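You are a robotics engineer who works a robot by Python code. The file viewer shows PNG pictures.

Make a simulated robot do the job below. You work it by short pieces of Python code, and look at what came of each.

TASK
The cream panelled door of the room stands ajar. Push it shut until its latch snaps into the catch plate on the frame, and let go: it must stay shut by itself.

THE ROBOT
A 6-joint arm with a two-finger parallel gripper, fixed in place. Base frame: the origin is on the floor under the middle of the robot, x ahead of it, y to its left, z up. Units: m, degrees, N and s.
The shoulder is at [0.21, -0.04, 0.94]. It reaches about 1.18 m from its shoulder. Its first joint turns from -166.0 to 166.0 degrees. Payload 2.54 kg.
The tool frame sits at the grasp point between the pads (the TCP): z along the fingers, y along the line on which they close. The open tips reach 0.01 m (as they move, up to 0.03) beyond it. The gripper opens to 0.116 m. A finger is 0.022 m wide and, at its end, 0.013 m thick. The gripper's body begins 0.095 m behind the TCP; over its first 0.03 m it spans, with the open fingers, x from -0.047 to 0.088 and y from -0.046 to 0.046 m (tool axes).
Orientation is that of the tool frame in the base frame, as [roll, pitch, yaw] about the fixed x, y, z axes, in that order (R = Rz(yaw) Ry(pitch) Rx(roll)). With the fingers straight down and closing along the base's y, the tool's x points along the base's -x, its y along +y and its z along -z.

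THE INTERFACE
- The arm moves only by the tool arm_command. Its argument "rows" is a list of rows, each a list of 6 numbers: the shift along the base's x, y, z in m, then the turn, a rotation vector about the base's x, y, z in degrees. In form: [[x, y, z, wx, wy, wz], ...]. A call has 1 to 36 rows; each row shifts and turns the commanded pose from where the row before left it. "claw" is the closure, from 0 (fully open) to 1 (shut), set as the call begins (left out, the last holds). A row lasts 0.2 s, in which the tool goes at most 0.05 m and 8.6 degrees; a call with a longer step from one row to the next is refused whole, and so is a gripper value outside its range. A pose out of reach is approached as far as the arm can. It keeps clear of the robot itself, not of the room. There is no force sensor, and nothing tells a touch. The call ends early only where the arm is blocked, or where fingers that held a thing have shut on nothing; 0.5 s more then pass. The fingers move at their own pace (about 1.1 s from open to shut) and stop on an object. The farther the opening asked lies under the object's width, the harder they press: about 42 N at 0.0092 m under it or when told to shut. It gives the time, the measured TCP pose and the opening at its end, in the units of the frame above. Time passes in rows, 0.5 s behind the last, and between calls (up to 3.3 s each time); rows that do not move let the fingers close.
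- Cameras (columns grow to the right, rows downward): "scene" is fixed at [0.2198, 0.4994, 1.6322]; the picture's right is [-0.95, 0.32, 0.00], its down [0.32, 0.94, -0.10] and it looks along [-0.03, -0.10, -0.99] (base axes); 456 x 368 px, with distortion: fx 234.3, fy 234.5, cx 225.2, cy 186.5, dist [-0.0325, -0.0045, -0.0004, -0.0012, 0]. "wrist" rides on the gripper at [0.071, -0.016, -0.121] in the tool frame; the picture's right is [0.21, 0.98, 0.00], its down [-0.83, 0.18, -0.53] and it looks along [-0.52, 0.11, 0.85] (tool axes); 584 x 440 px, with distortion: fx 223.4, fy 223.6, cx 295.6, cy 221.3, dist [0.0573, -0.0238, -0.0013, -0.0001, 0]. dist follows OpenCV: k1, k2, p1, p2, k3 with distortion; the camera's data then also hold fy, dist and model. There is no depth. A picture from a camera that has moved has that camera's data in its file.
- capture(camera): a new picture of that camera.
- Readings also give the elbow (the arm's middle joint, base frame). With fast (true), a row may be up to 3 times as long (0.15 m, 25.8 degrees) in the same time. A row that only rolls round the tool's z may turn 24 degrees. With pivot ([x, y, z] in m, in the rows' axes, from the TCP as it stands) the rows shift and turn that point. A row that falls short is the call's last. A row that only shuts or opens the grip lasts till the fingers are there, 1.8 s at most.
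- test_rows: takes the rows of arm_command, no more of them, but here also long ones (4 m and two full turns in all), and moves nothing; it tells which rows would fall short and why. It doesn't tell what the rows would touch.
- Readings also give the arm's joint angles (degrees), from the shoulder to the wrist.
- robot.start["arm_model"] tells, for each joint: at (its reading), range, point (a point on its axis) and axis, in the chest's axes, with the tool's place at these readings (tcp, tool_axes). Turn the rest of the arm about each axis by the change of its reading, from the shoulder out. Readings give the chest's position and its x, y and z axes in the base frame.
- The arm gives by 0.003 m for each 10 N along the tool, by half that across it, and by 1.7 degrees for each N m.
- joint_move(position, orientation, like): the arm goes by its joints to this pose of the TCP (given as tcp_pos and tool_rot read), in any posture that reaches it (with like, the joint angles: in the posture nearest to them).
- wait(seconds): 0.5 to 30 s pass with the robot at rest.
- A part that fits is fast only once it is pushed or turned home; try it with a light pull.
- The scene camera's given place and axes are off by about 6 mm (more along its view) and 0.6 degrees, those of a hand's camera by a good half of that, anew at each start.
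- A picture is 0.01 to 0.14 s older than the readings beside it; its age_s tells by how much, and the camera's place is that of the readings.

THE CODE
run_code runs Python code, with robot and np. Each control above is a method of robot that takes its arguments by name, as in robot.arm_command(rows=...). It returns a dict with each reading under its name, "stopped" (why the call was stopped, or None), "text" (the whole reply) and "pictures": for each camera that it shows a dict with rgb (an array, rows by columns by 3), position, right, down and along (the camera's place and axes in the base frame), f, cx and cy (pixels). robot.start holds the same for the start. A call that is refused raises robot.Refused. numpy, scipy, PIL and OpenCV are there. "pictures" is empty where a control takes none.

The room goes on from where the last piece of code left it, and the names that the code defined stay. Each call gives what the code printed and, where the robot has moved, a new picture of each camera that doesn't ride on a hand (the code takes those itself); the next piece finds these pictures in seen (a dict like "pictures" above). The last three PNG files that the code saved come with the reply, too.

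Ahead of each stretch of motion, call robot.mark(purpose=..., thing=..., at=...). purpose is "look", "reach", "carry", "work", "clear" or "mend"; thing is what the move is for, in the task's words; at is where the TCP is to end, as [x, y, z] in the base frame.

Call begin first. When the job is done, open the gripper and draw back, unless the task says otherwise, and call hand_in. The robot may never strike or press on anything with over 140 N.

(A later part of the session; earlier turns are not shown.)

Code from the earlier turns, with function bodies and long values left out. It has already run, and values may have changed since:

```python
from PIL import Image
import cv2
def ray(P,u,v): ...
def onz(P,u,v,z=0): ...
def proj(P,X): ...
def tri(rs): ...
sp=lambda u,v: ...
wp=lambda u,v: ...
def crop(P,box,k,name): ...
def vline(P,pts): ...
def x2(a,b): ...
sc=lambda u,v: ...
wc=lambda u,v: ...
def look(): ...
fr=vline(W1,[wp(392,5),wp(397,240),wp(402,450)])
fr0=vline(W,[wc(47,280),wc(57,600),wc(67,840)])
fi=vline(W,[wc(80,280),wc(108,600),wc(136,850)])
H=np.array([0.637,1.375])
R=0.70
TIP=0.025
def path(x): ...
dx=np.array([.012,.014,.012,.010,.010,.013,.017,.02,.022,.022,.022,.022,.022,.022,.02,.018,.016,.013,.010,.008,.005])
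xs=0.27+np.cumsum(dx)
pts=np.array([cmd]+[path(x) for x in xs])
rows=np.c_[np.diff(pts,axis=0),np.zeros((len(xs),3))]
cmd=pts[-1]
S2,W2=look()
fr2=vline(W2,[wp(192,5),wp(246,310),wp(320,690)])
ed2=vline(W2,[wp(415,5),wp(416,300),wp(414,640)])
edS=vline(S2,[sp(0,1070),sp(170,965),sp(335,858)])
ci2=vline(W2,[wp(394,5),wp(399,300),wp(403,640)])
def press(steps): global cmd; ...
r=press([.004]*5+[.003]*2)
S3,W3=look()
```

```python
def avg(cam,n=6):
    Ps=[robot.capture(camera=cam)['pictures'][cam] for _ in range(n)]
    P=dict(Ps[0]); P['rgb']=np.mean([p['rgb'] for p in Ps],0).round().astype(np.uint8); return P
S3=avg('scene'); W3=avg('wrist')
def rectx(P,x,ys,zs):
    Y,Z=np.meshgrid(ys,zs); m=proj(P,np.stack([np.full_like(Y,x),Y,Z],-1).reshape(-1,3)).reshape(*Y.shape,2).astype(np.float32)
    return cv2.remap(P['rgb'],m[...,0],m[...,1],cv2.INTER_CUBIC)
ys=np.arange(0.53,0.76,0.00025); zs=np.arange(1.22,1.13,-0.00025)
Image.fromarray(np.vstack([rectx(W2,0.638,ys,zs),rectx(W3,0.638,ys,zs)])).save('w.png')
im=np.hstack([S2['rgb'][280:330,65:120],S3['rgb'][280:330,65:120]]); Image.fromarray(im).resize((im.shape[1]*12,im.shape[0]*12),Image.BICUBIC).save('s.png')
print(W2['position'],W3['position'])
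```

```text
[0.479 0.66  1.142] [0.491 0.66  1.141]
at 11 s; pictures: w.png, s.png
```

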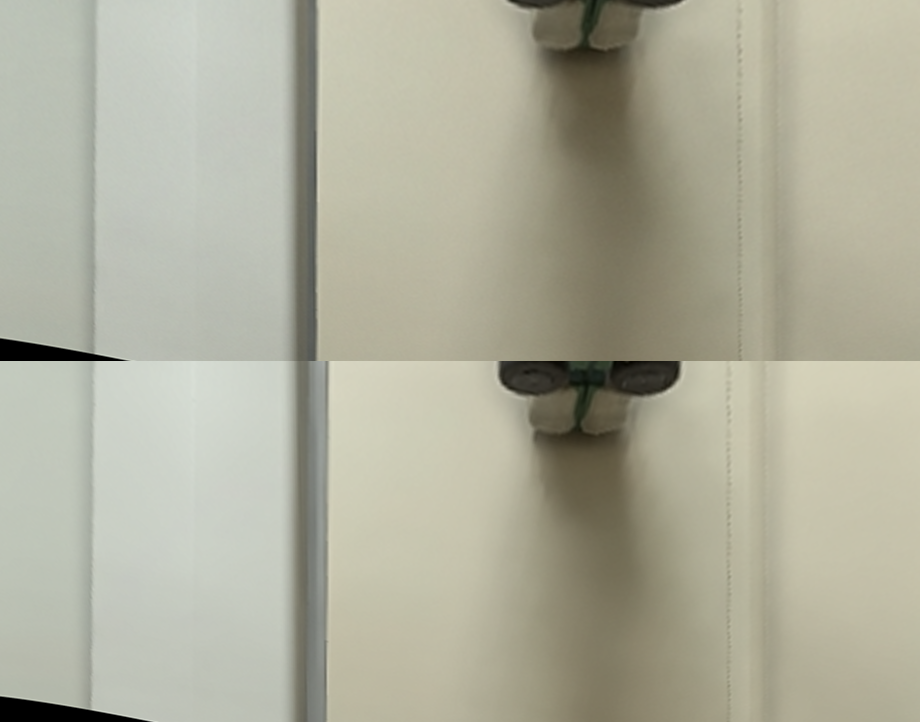

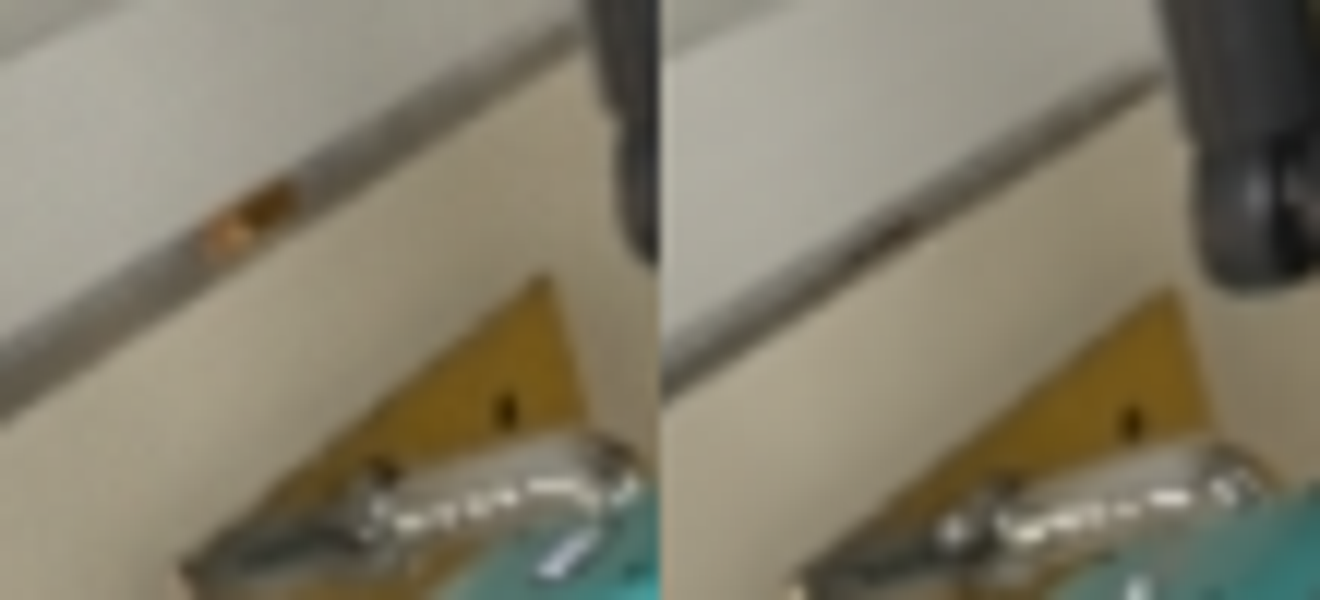

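```python
r=press([.003,.002,.002])
S4=avg('scene'); W4=avg('wrist')
Image.fromarray(np.vstack([rectx(W3,0.638,ys,zs),rectx(W4,0.638,ys,zs)])).save('w.png')
im=np.hstack([S3['rgb'][280:330,65:120],S4['rgb'][280:330,65:120]]); Image.fromarray(im).resize((im.shape[1]*12,im.shape[0]*12),Image.BICUBIC).save('s.png')
```

```text
[0.633 0.675 1.21 ] lag [ 0.018  0.    -0.002]
time_s: 11.5
tcp_pos: [0.6153, 0.6747, 1.2121]
tool_rot: [116.1, 89.9, 115.6]
opening: 0.0
joint angles: [-77.3, 34.1, 0.0, 104.0, -89.9, 77.7, 90.2]
elbow: [0.2683, 0.204, 1.3095]
joints allow a turn about the tool's z of: [80.0, -260.0]
chest position: [0.2094, 0.0015, 0.9397]
chest axes: [[1.0, 0.0001, 0.001], [-0.0001, 1.0, -0.0012], [-0.001, 0.0012, 1.0]]
at 12 s; pictures: scene, w.png, s.png
```

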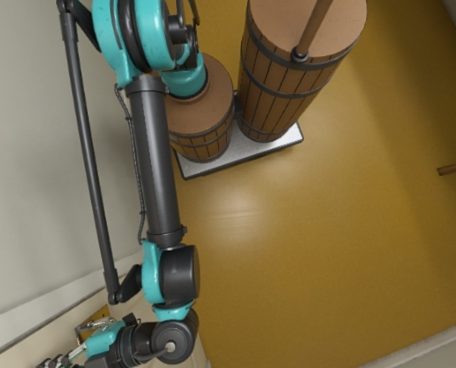

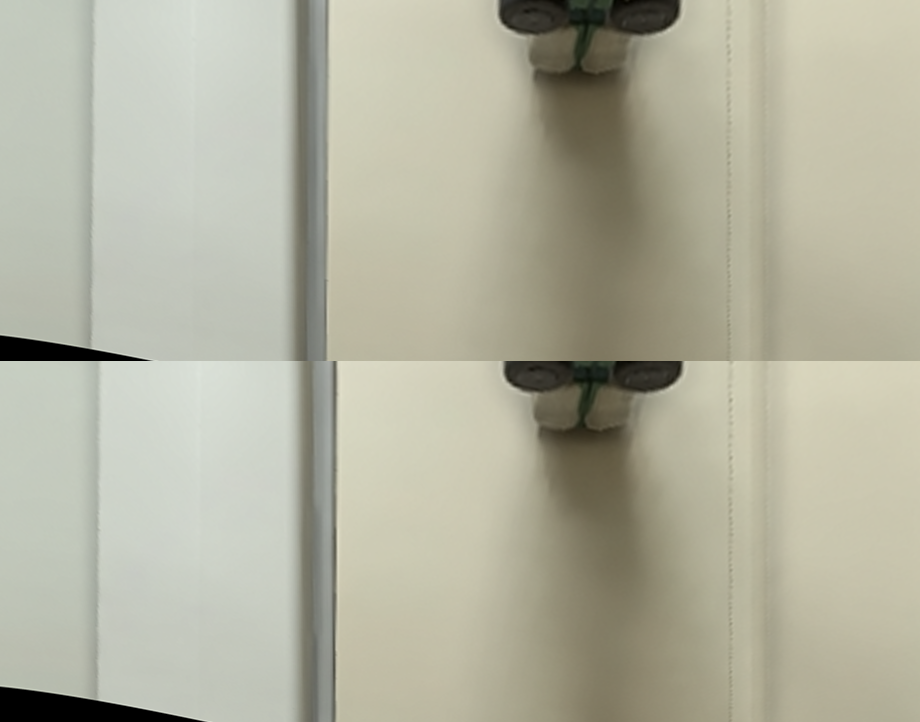

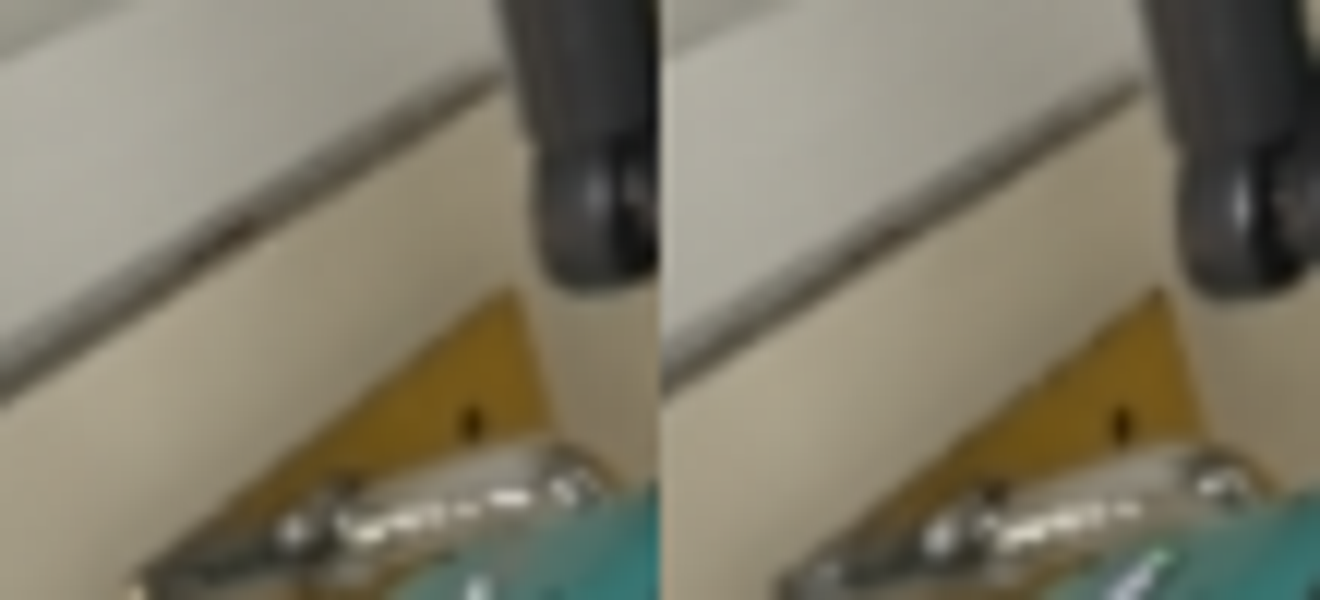

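```python
def cmp(Sa,Wa,Sb,Wb):
    Image.fromarray(np.vstack([rectx(Wa,0.638,ys,zs),rectx(Wb,0.638,ys,zs)])).save('w.png')
    im=np.hstack([Sa['rgb'][280:330,65:120],Sb['rgb'][280:330,65:120]]); Image.fromarray(im).resize((im.shape[1]*12,im.shape[0]*12),Image.BICUBIC).save('s.png')
def key(P):
    g=P['rgb'][...,0].astype(float); sub=g[312:319,100:109]; v,u_=np.unravel_index(sub.argmin(),sub.shape); v+=312;u_+=100
    p=g[v-2:v+3,u_-2:u_+3]; w=np.clip(np.median(p)-p-5,0,None); V,U=np.mgrid[v-2:v+3,u_-2:u_+3]
    uv=((U*w).sum()/w.sum(),(V*w).sum()/w.sum()); return np.array(uv), onz(P,*uv,0.96)
r=press([.003,.003,.002])
S5=avg('scene'); W5=avg('wrist'); cmp(S4,W4,S5,W5)
for P in (S2,S3,S4,S5): print(key(P))
```

```text
[0.641 0.675 1.21 ] lag [ 0.016  0.001 -0.001]
time_s: 12.3
tcp_pos: [0.6249, 0.6743, 1.2111]
tool_rot: [106.6, 89.9, 106.4]
opening: 0.0
joint angles: [-76.5, 34.3, 0.0, 103.9, -89.9, 76.7, 90.2]
elbow: [0.2666, 0.2037, 1.307]
joints allow a turn about the tool's z of: [80.0, -260.0]
chest position: [0.2099, 0.0016, 0.9396]
chest axes: [[1.0, 0.0, 0.0007], [0.0, 1.0, -0.0013], [-0.0007, 0.0013, 1.0]]
(array([106.679, 313.94 ]), array([0.623, 0.668, 0.96 ]))
(array([103.832, 314.977]), array([0.632, 0.668, 0.96 ]))
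(array([103.027, 315.109]), array([0.634, 0.668, 0.96 ]))
(array([ 99.272, 316.191]), array([0.645, 0.668, 0.96 ]))
at 12 s; pictures: scene, w.png, s.png
```

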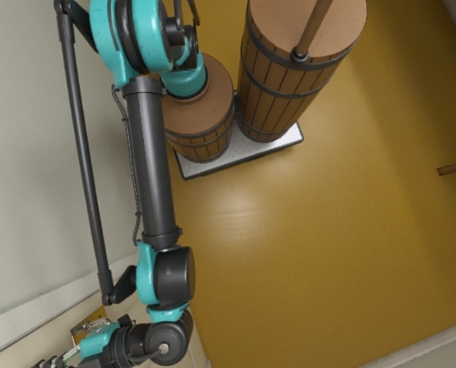

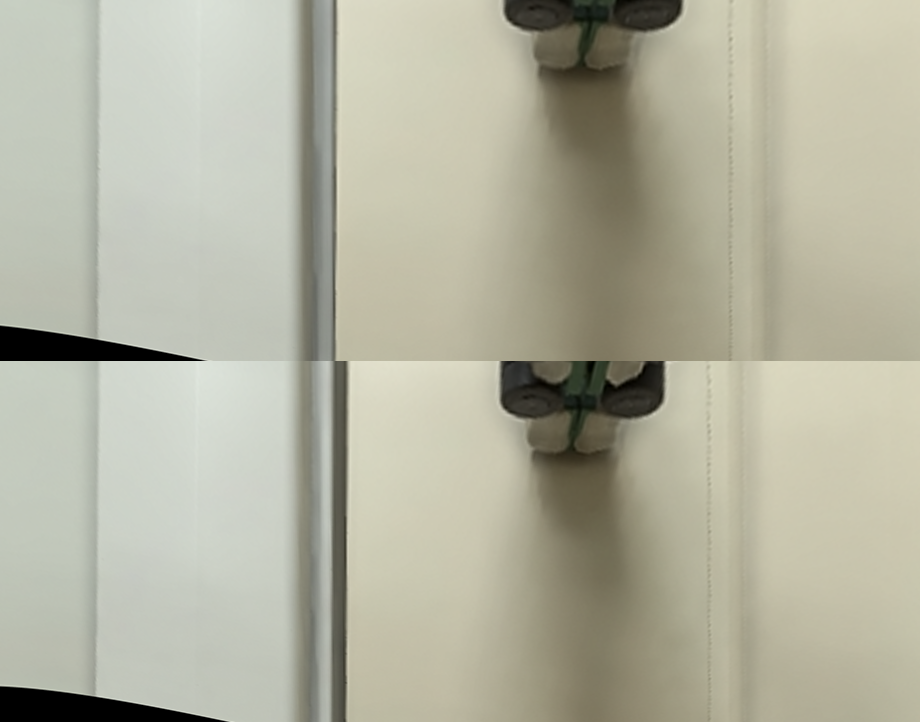

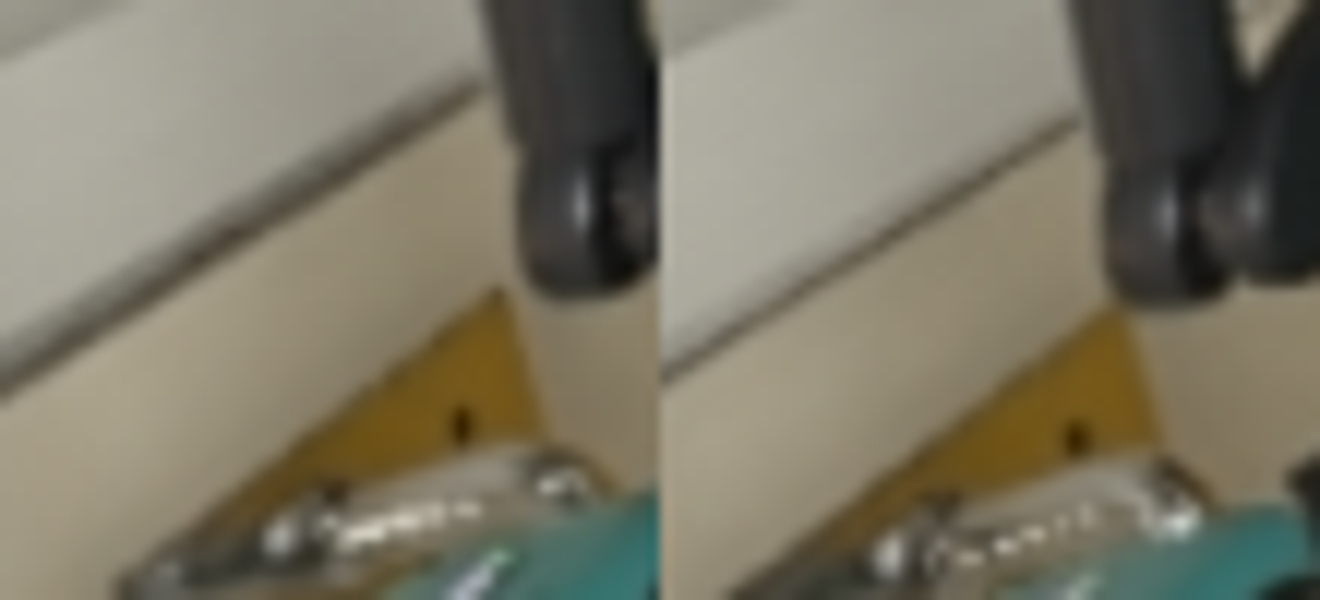

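```python
def key(P):
    g=P['rgb'][...,0].astype(float); sub=g[313:319,96:105]; v,u_=np.unravel_index(sub.argmin(),sub.shape); v+=313;u_+=96
    p=g[v-2:v+3,u_-2:u_+3]; w=np.clip(np.median(p)-p-5,0,None); V,U=np.mgrid[v-2:v+3,u_-2:u_+3]
    uv=((U*w).sum()/w.sum(),(V*w).sum()/w.sum()); return np.array(uv), onz(P,*uv,0.96)[0]
r=press([.003,.002,.002])
S6=avg('scene'); W6=avg('wrist'); cmp(S5,W5,S6,W6)
for P in (S4,S5,S6): print(key(P))
```

```text
[0.648 0.675 1.21 ] lag [ 0.023  0.001 -0.001]
time_s: 13.2
tcp_pos: [0.625, 0.6744, 1.2111]
tool_rot: [121.4, 89.9, 121.0]
opening: 0.0
joint angles: [-76.5, 34.5, 0.0, 103.8, -89.8, 76.9, 90.1]
elbow: [0.271, 0.203, 1.3069]
joints allow a turn about the tool's z of: [80.0, -260.0]
chest position: [0.2092, -0.0005, 0.9398]
chest axes: [[1.0, 0.0002, 0.0014], [-0.0002, 1.0, -0.001], [-0.0014, 0.001, 1.0]]
(array([103.027, 315.109]), np.float64(0.6342575018181484))
(array([ 99.272, 316.191]), np.float64(0.6452934246947888))
(array([ 99.259, 316.185]), np.float64(0.6453221341595101))
at 13 s; pictures: scene, w.png, s.png
```

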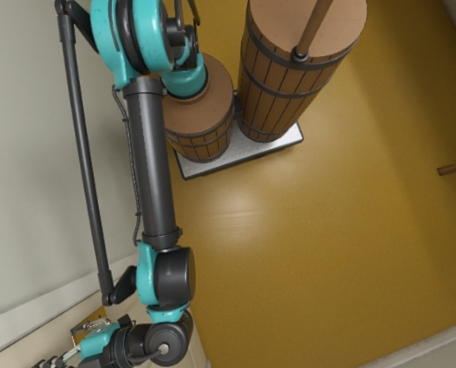

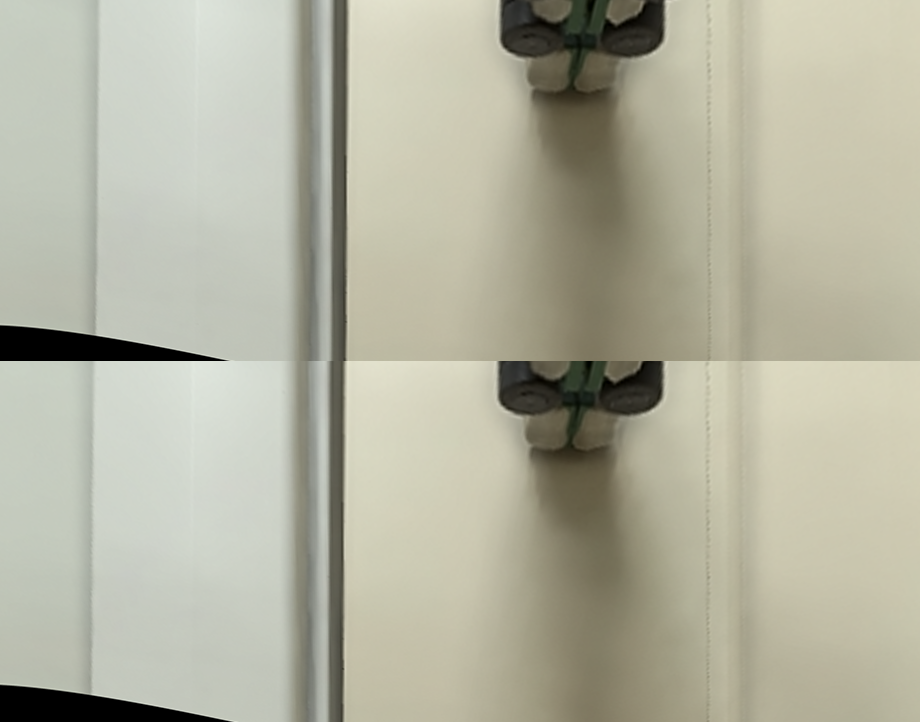

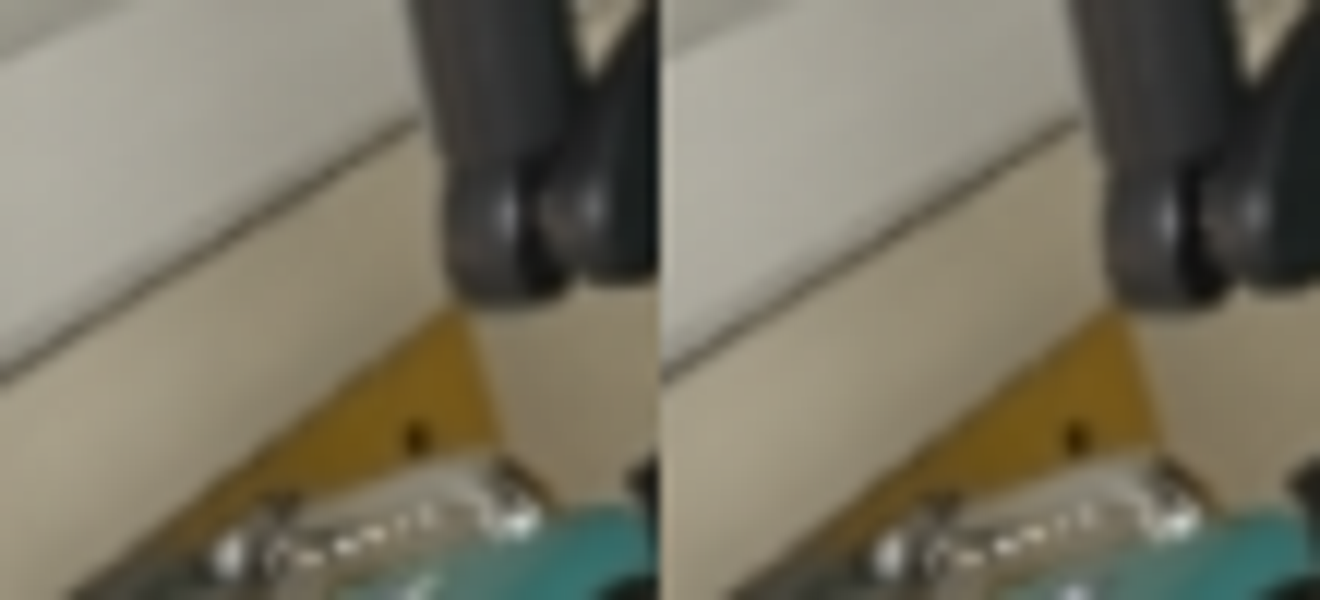

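```python
st=[.005,.007,.009,.013,.018]
cmd=cmd-np.array([sum(st),0,0])
robot.mark(purpose='clear',thing='cream panelled door',at=cmd.tolist())
r=robot.arm_command(rows=[[-d,0,0,0,0,0] for d in st]); print(r['tcp_pos'],r['stopped'])
S7=avg('scene',3); back=key(S6)[1]-key(S7)[1]; print('sprang back',back,key(S7))
if abs(back)<0.004:
    st=[.012,.022,.028,.028,.028,.02,.01]; cmd=cmd-np.array([sum(st),0,0])
    robot.mark(purpose='clear',thing='cream panelled door',at=cmd.tolist())
    r=robot.arm_command(rows=[[-d,0,0,0,0,0] for d in st],claw=0.0); print(r['text'])
S8,W8=look(); print(key(S8))
im=np.hstack([S6['rgb'][280:330,65:120],S7['rgb'][280:330,65:120],S8['rgb'][280:330,65:120]]); Image.fromarray(im).resize((im.shape[1]*9,im.shape[0]*9),Image.BICUBIC).save('c.png')
```

```text
[0.5961, 0.6744, 1.2114] None
sprang back 4.762862191454165e-05 (array([ 99.274, 316.177]), np.float64(0.6452745055375956))
time_s: 16.4
tcp_pos: [0.4453, 0.6739, 1.2122]
tool_rot: [-86.8, 89.8, -86.8]
opening: 0.1158
joint angles: [-90.7, 31.5, 0.0, 105.5, -90.0, 90.8, 89.9]
elbow: [0.2075, 0.1926, 1.3208]
joints allow a turn about the tool's z of: [80.0, -260.0]
chest position: [0.2108, 0.0015, 0.9376]
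chest axes: [[1.0, -0.0001, -0.0005], [0.0001, 1.0, -0.0018], [0.0005, 0.0018, 1.0]]
(array([ 99.258, 316.174]), np.float64(0.6453167898075949))
at 16 s; pictures: scene, s.png, w.png, c.png
```

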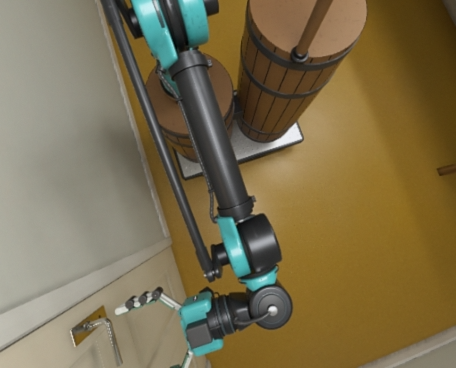

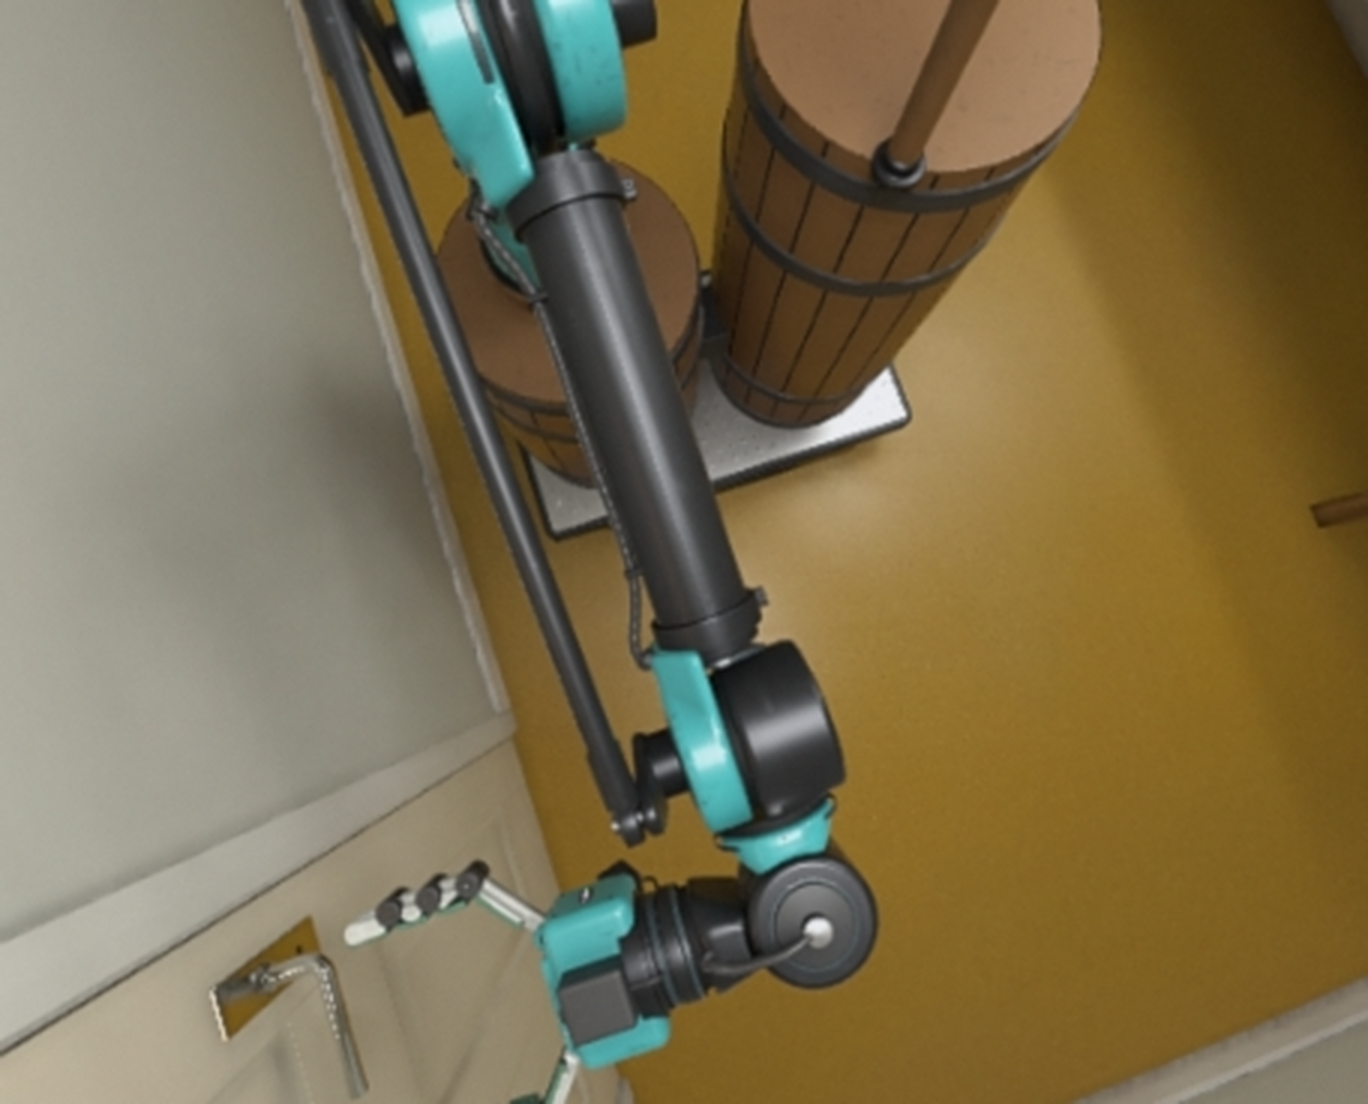

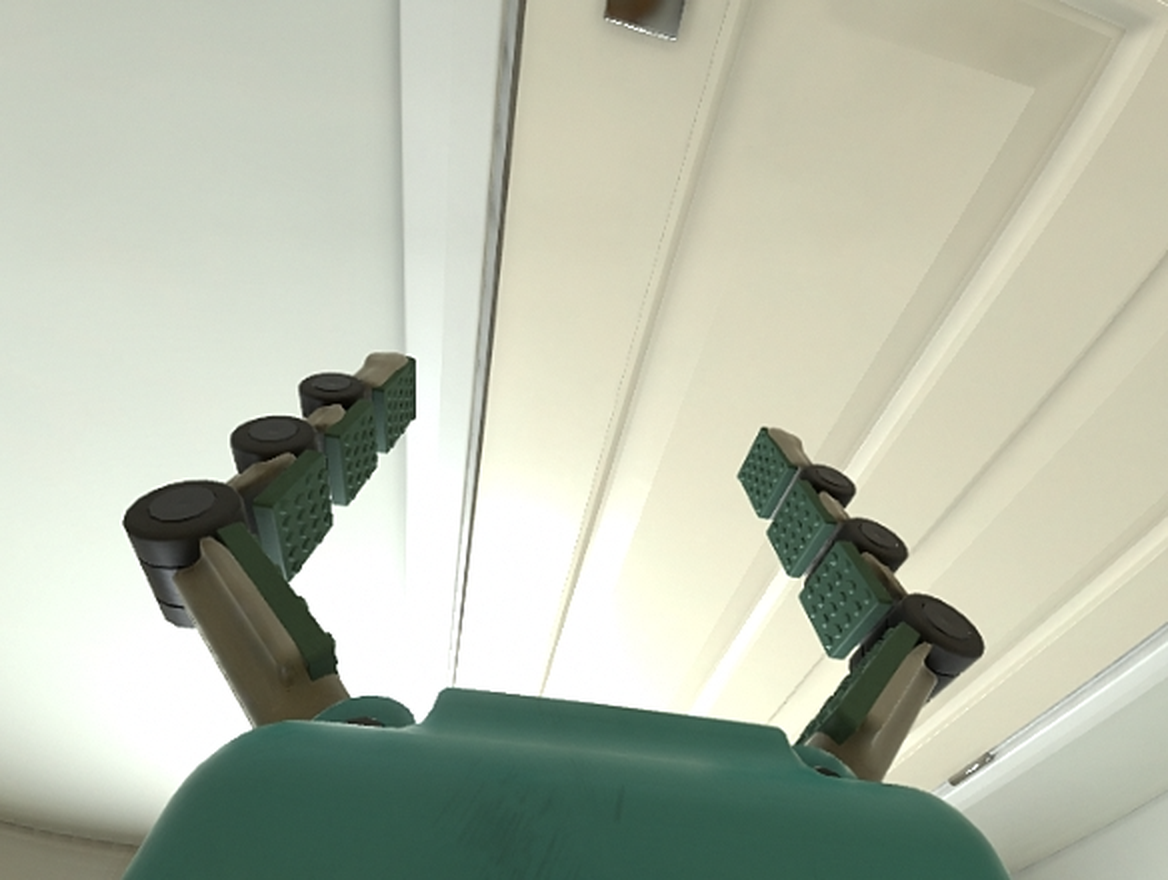

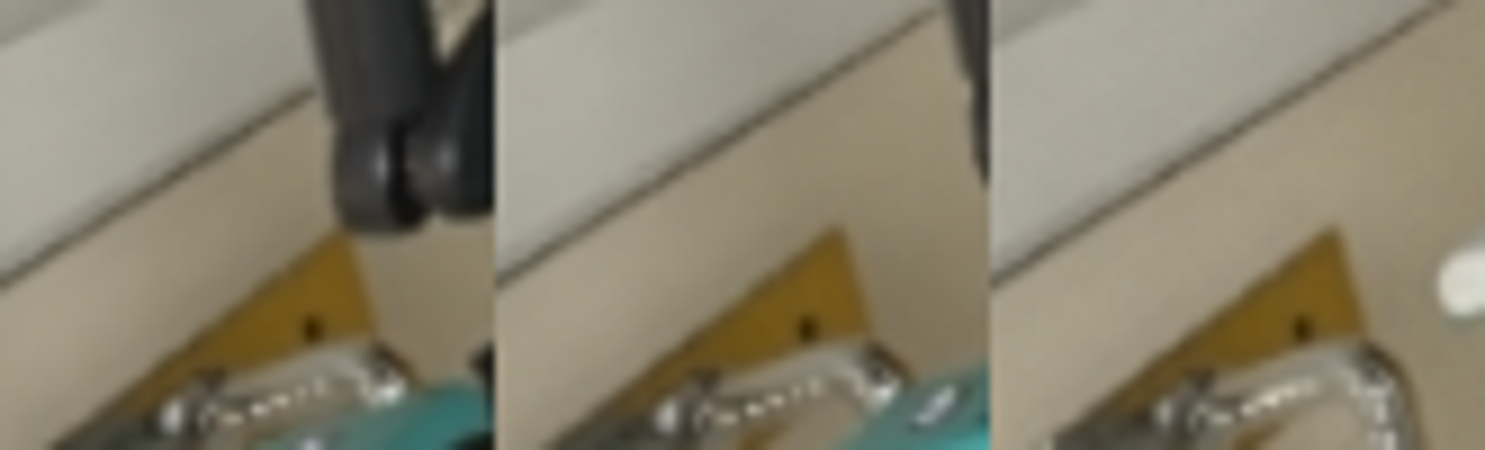

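```python
W8=avg('wrist')
import scipy.signal as sg
def edges(P,z0,z1):
    yy=np.arange(0.54,0.63,0.0001); im=rectx(P,0.65,yy,np.arange(z0,z1,0.001)).astype(float).mean((0,2))
    g=np.gradient(cv2.GaussianBlur(im[None],(0,0),3)[0]); pk,_=sg.find_peaks(np.abs(g),prominence=0.3)
    return [(round(yy[i],4),round(g[i],1)) for i in pk]
for n,P in (('W3',W3),('W5',W5),('W6',W6),('W8',W8)): print(n,P['position'],[(float(a_),float(b_)) for a_,b_ in edges(P,1.12,1.19)])
Image.fromarray(np.vstack([rectx(W6,0.65,ys,zs),rectx(W8,0.65,ys,zs)])).save('w.png')
for p in [(517,742),(545,850),(560,895),(612,1070)]: print(onz(S8,*sp(*p),0.01))
```

```text
W3 [0.491 0.66  1.141] [(0.5417, -0.6), (0.5442, 2.5), (0.599, -2.4), (0.6025, 1.6), (0.6049, 1.3), (0.6067, -1.3), (0.6077, 5.9)]
W5 [0.505 0.659 1.142] [(0.5433, -0.4), (0.5446, 2.2), (0.5995, -1.7), (0.6054, 2.3), (0.6086, -7.3), (0.6115, -1.3), (0.6126, 12.1)]
W6 [0.504 0.659 1.142] [(0.541, -0.5), (0.5434, 2.3), (0.5986, -1.6), (0.6045, 2.4), (0.6078, -7.0), (0.6107, -1.4), (0.6119, 11.9)]
W8 [0.327 0.659 1.141] [(0.5439, -0.4), (0.5484, 2.4), (0.5997, -2.7), (0.6055, 0.6), (0.6079, -4.3), (0.6117, 6.4), (0.6138, -0.5)]
[0.642 0.62  0.01 ]
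[0.653 0.868 0.01 ]
[0.651 0.972 0.01 ]
[0.658 1.367 0.01 ]
at 16 s; pictures: w.png
```

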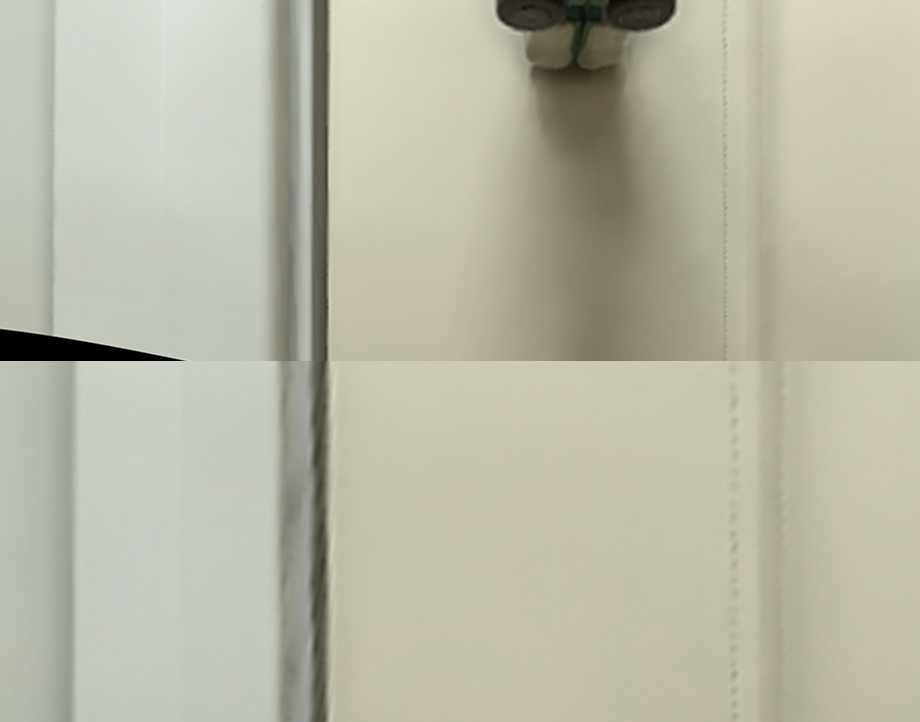

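Request:
hand_in()

```text
Handed in.
```

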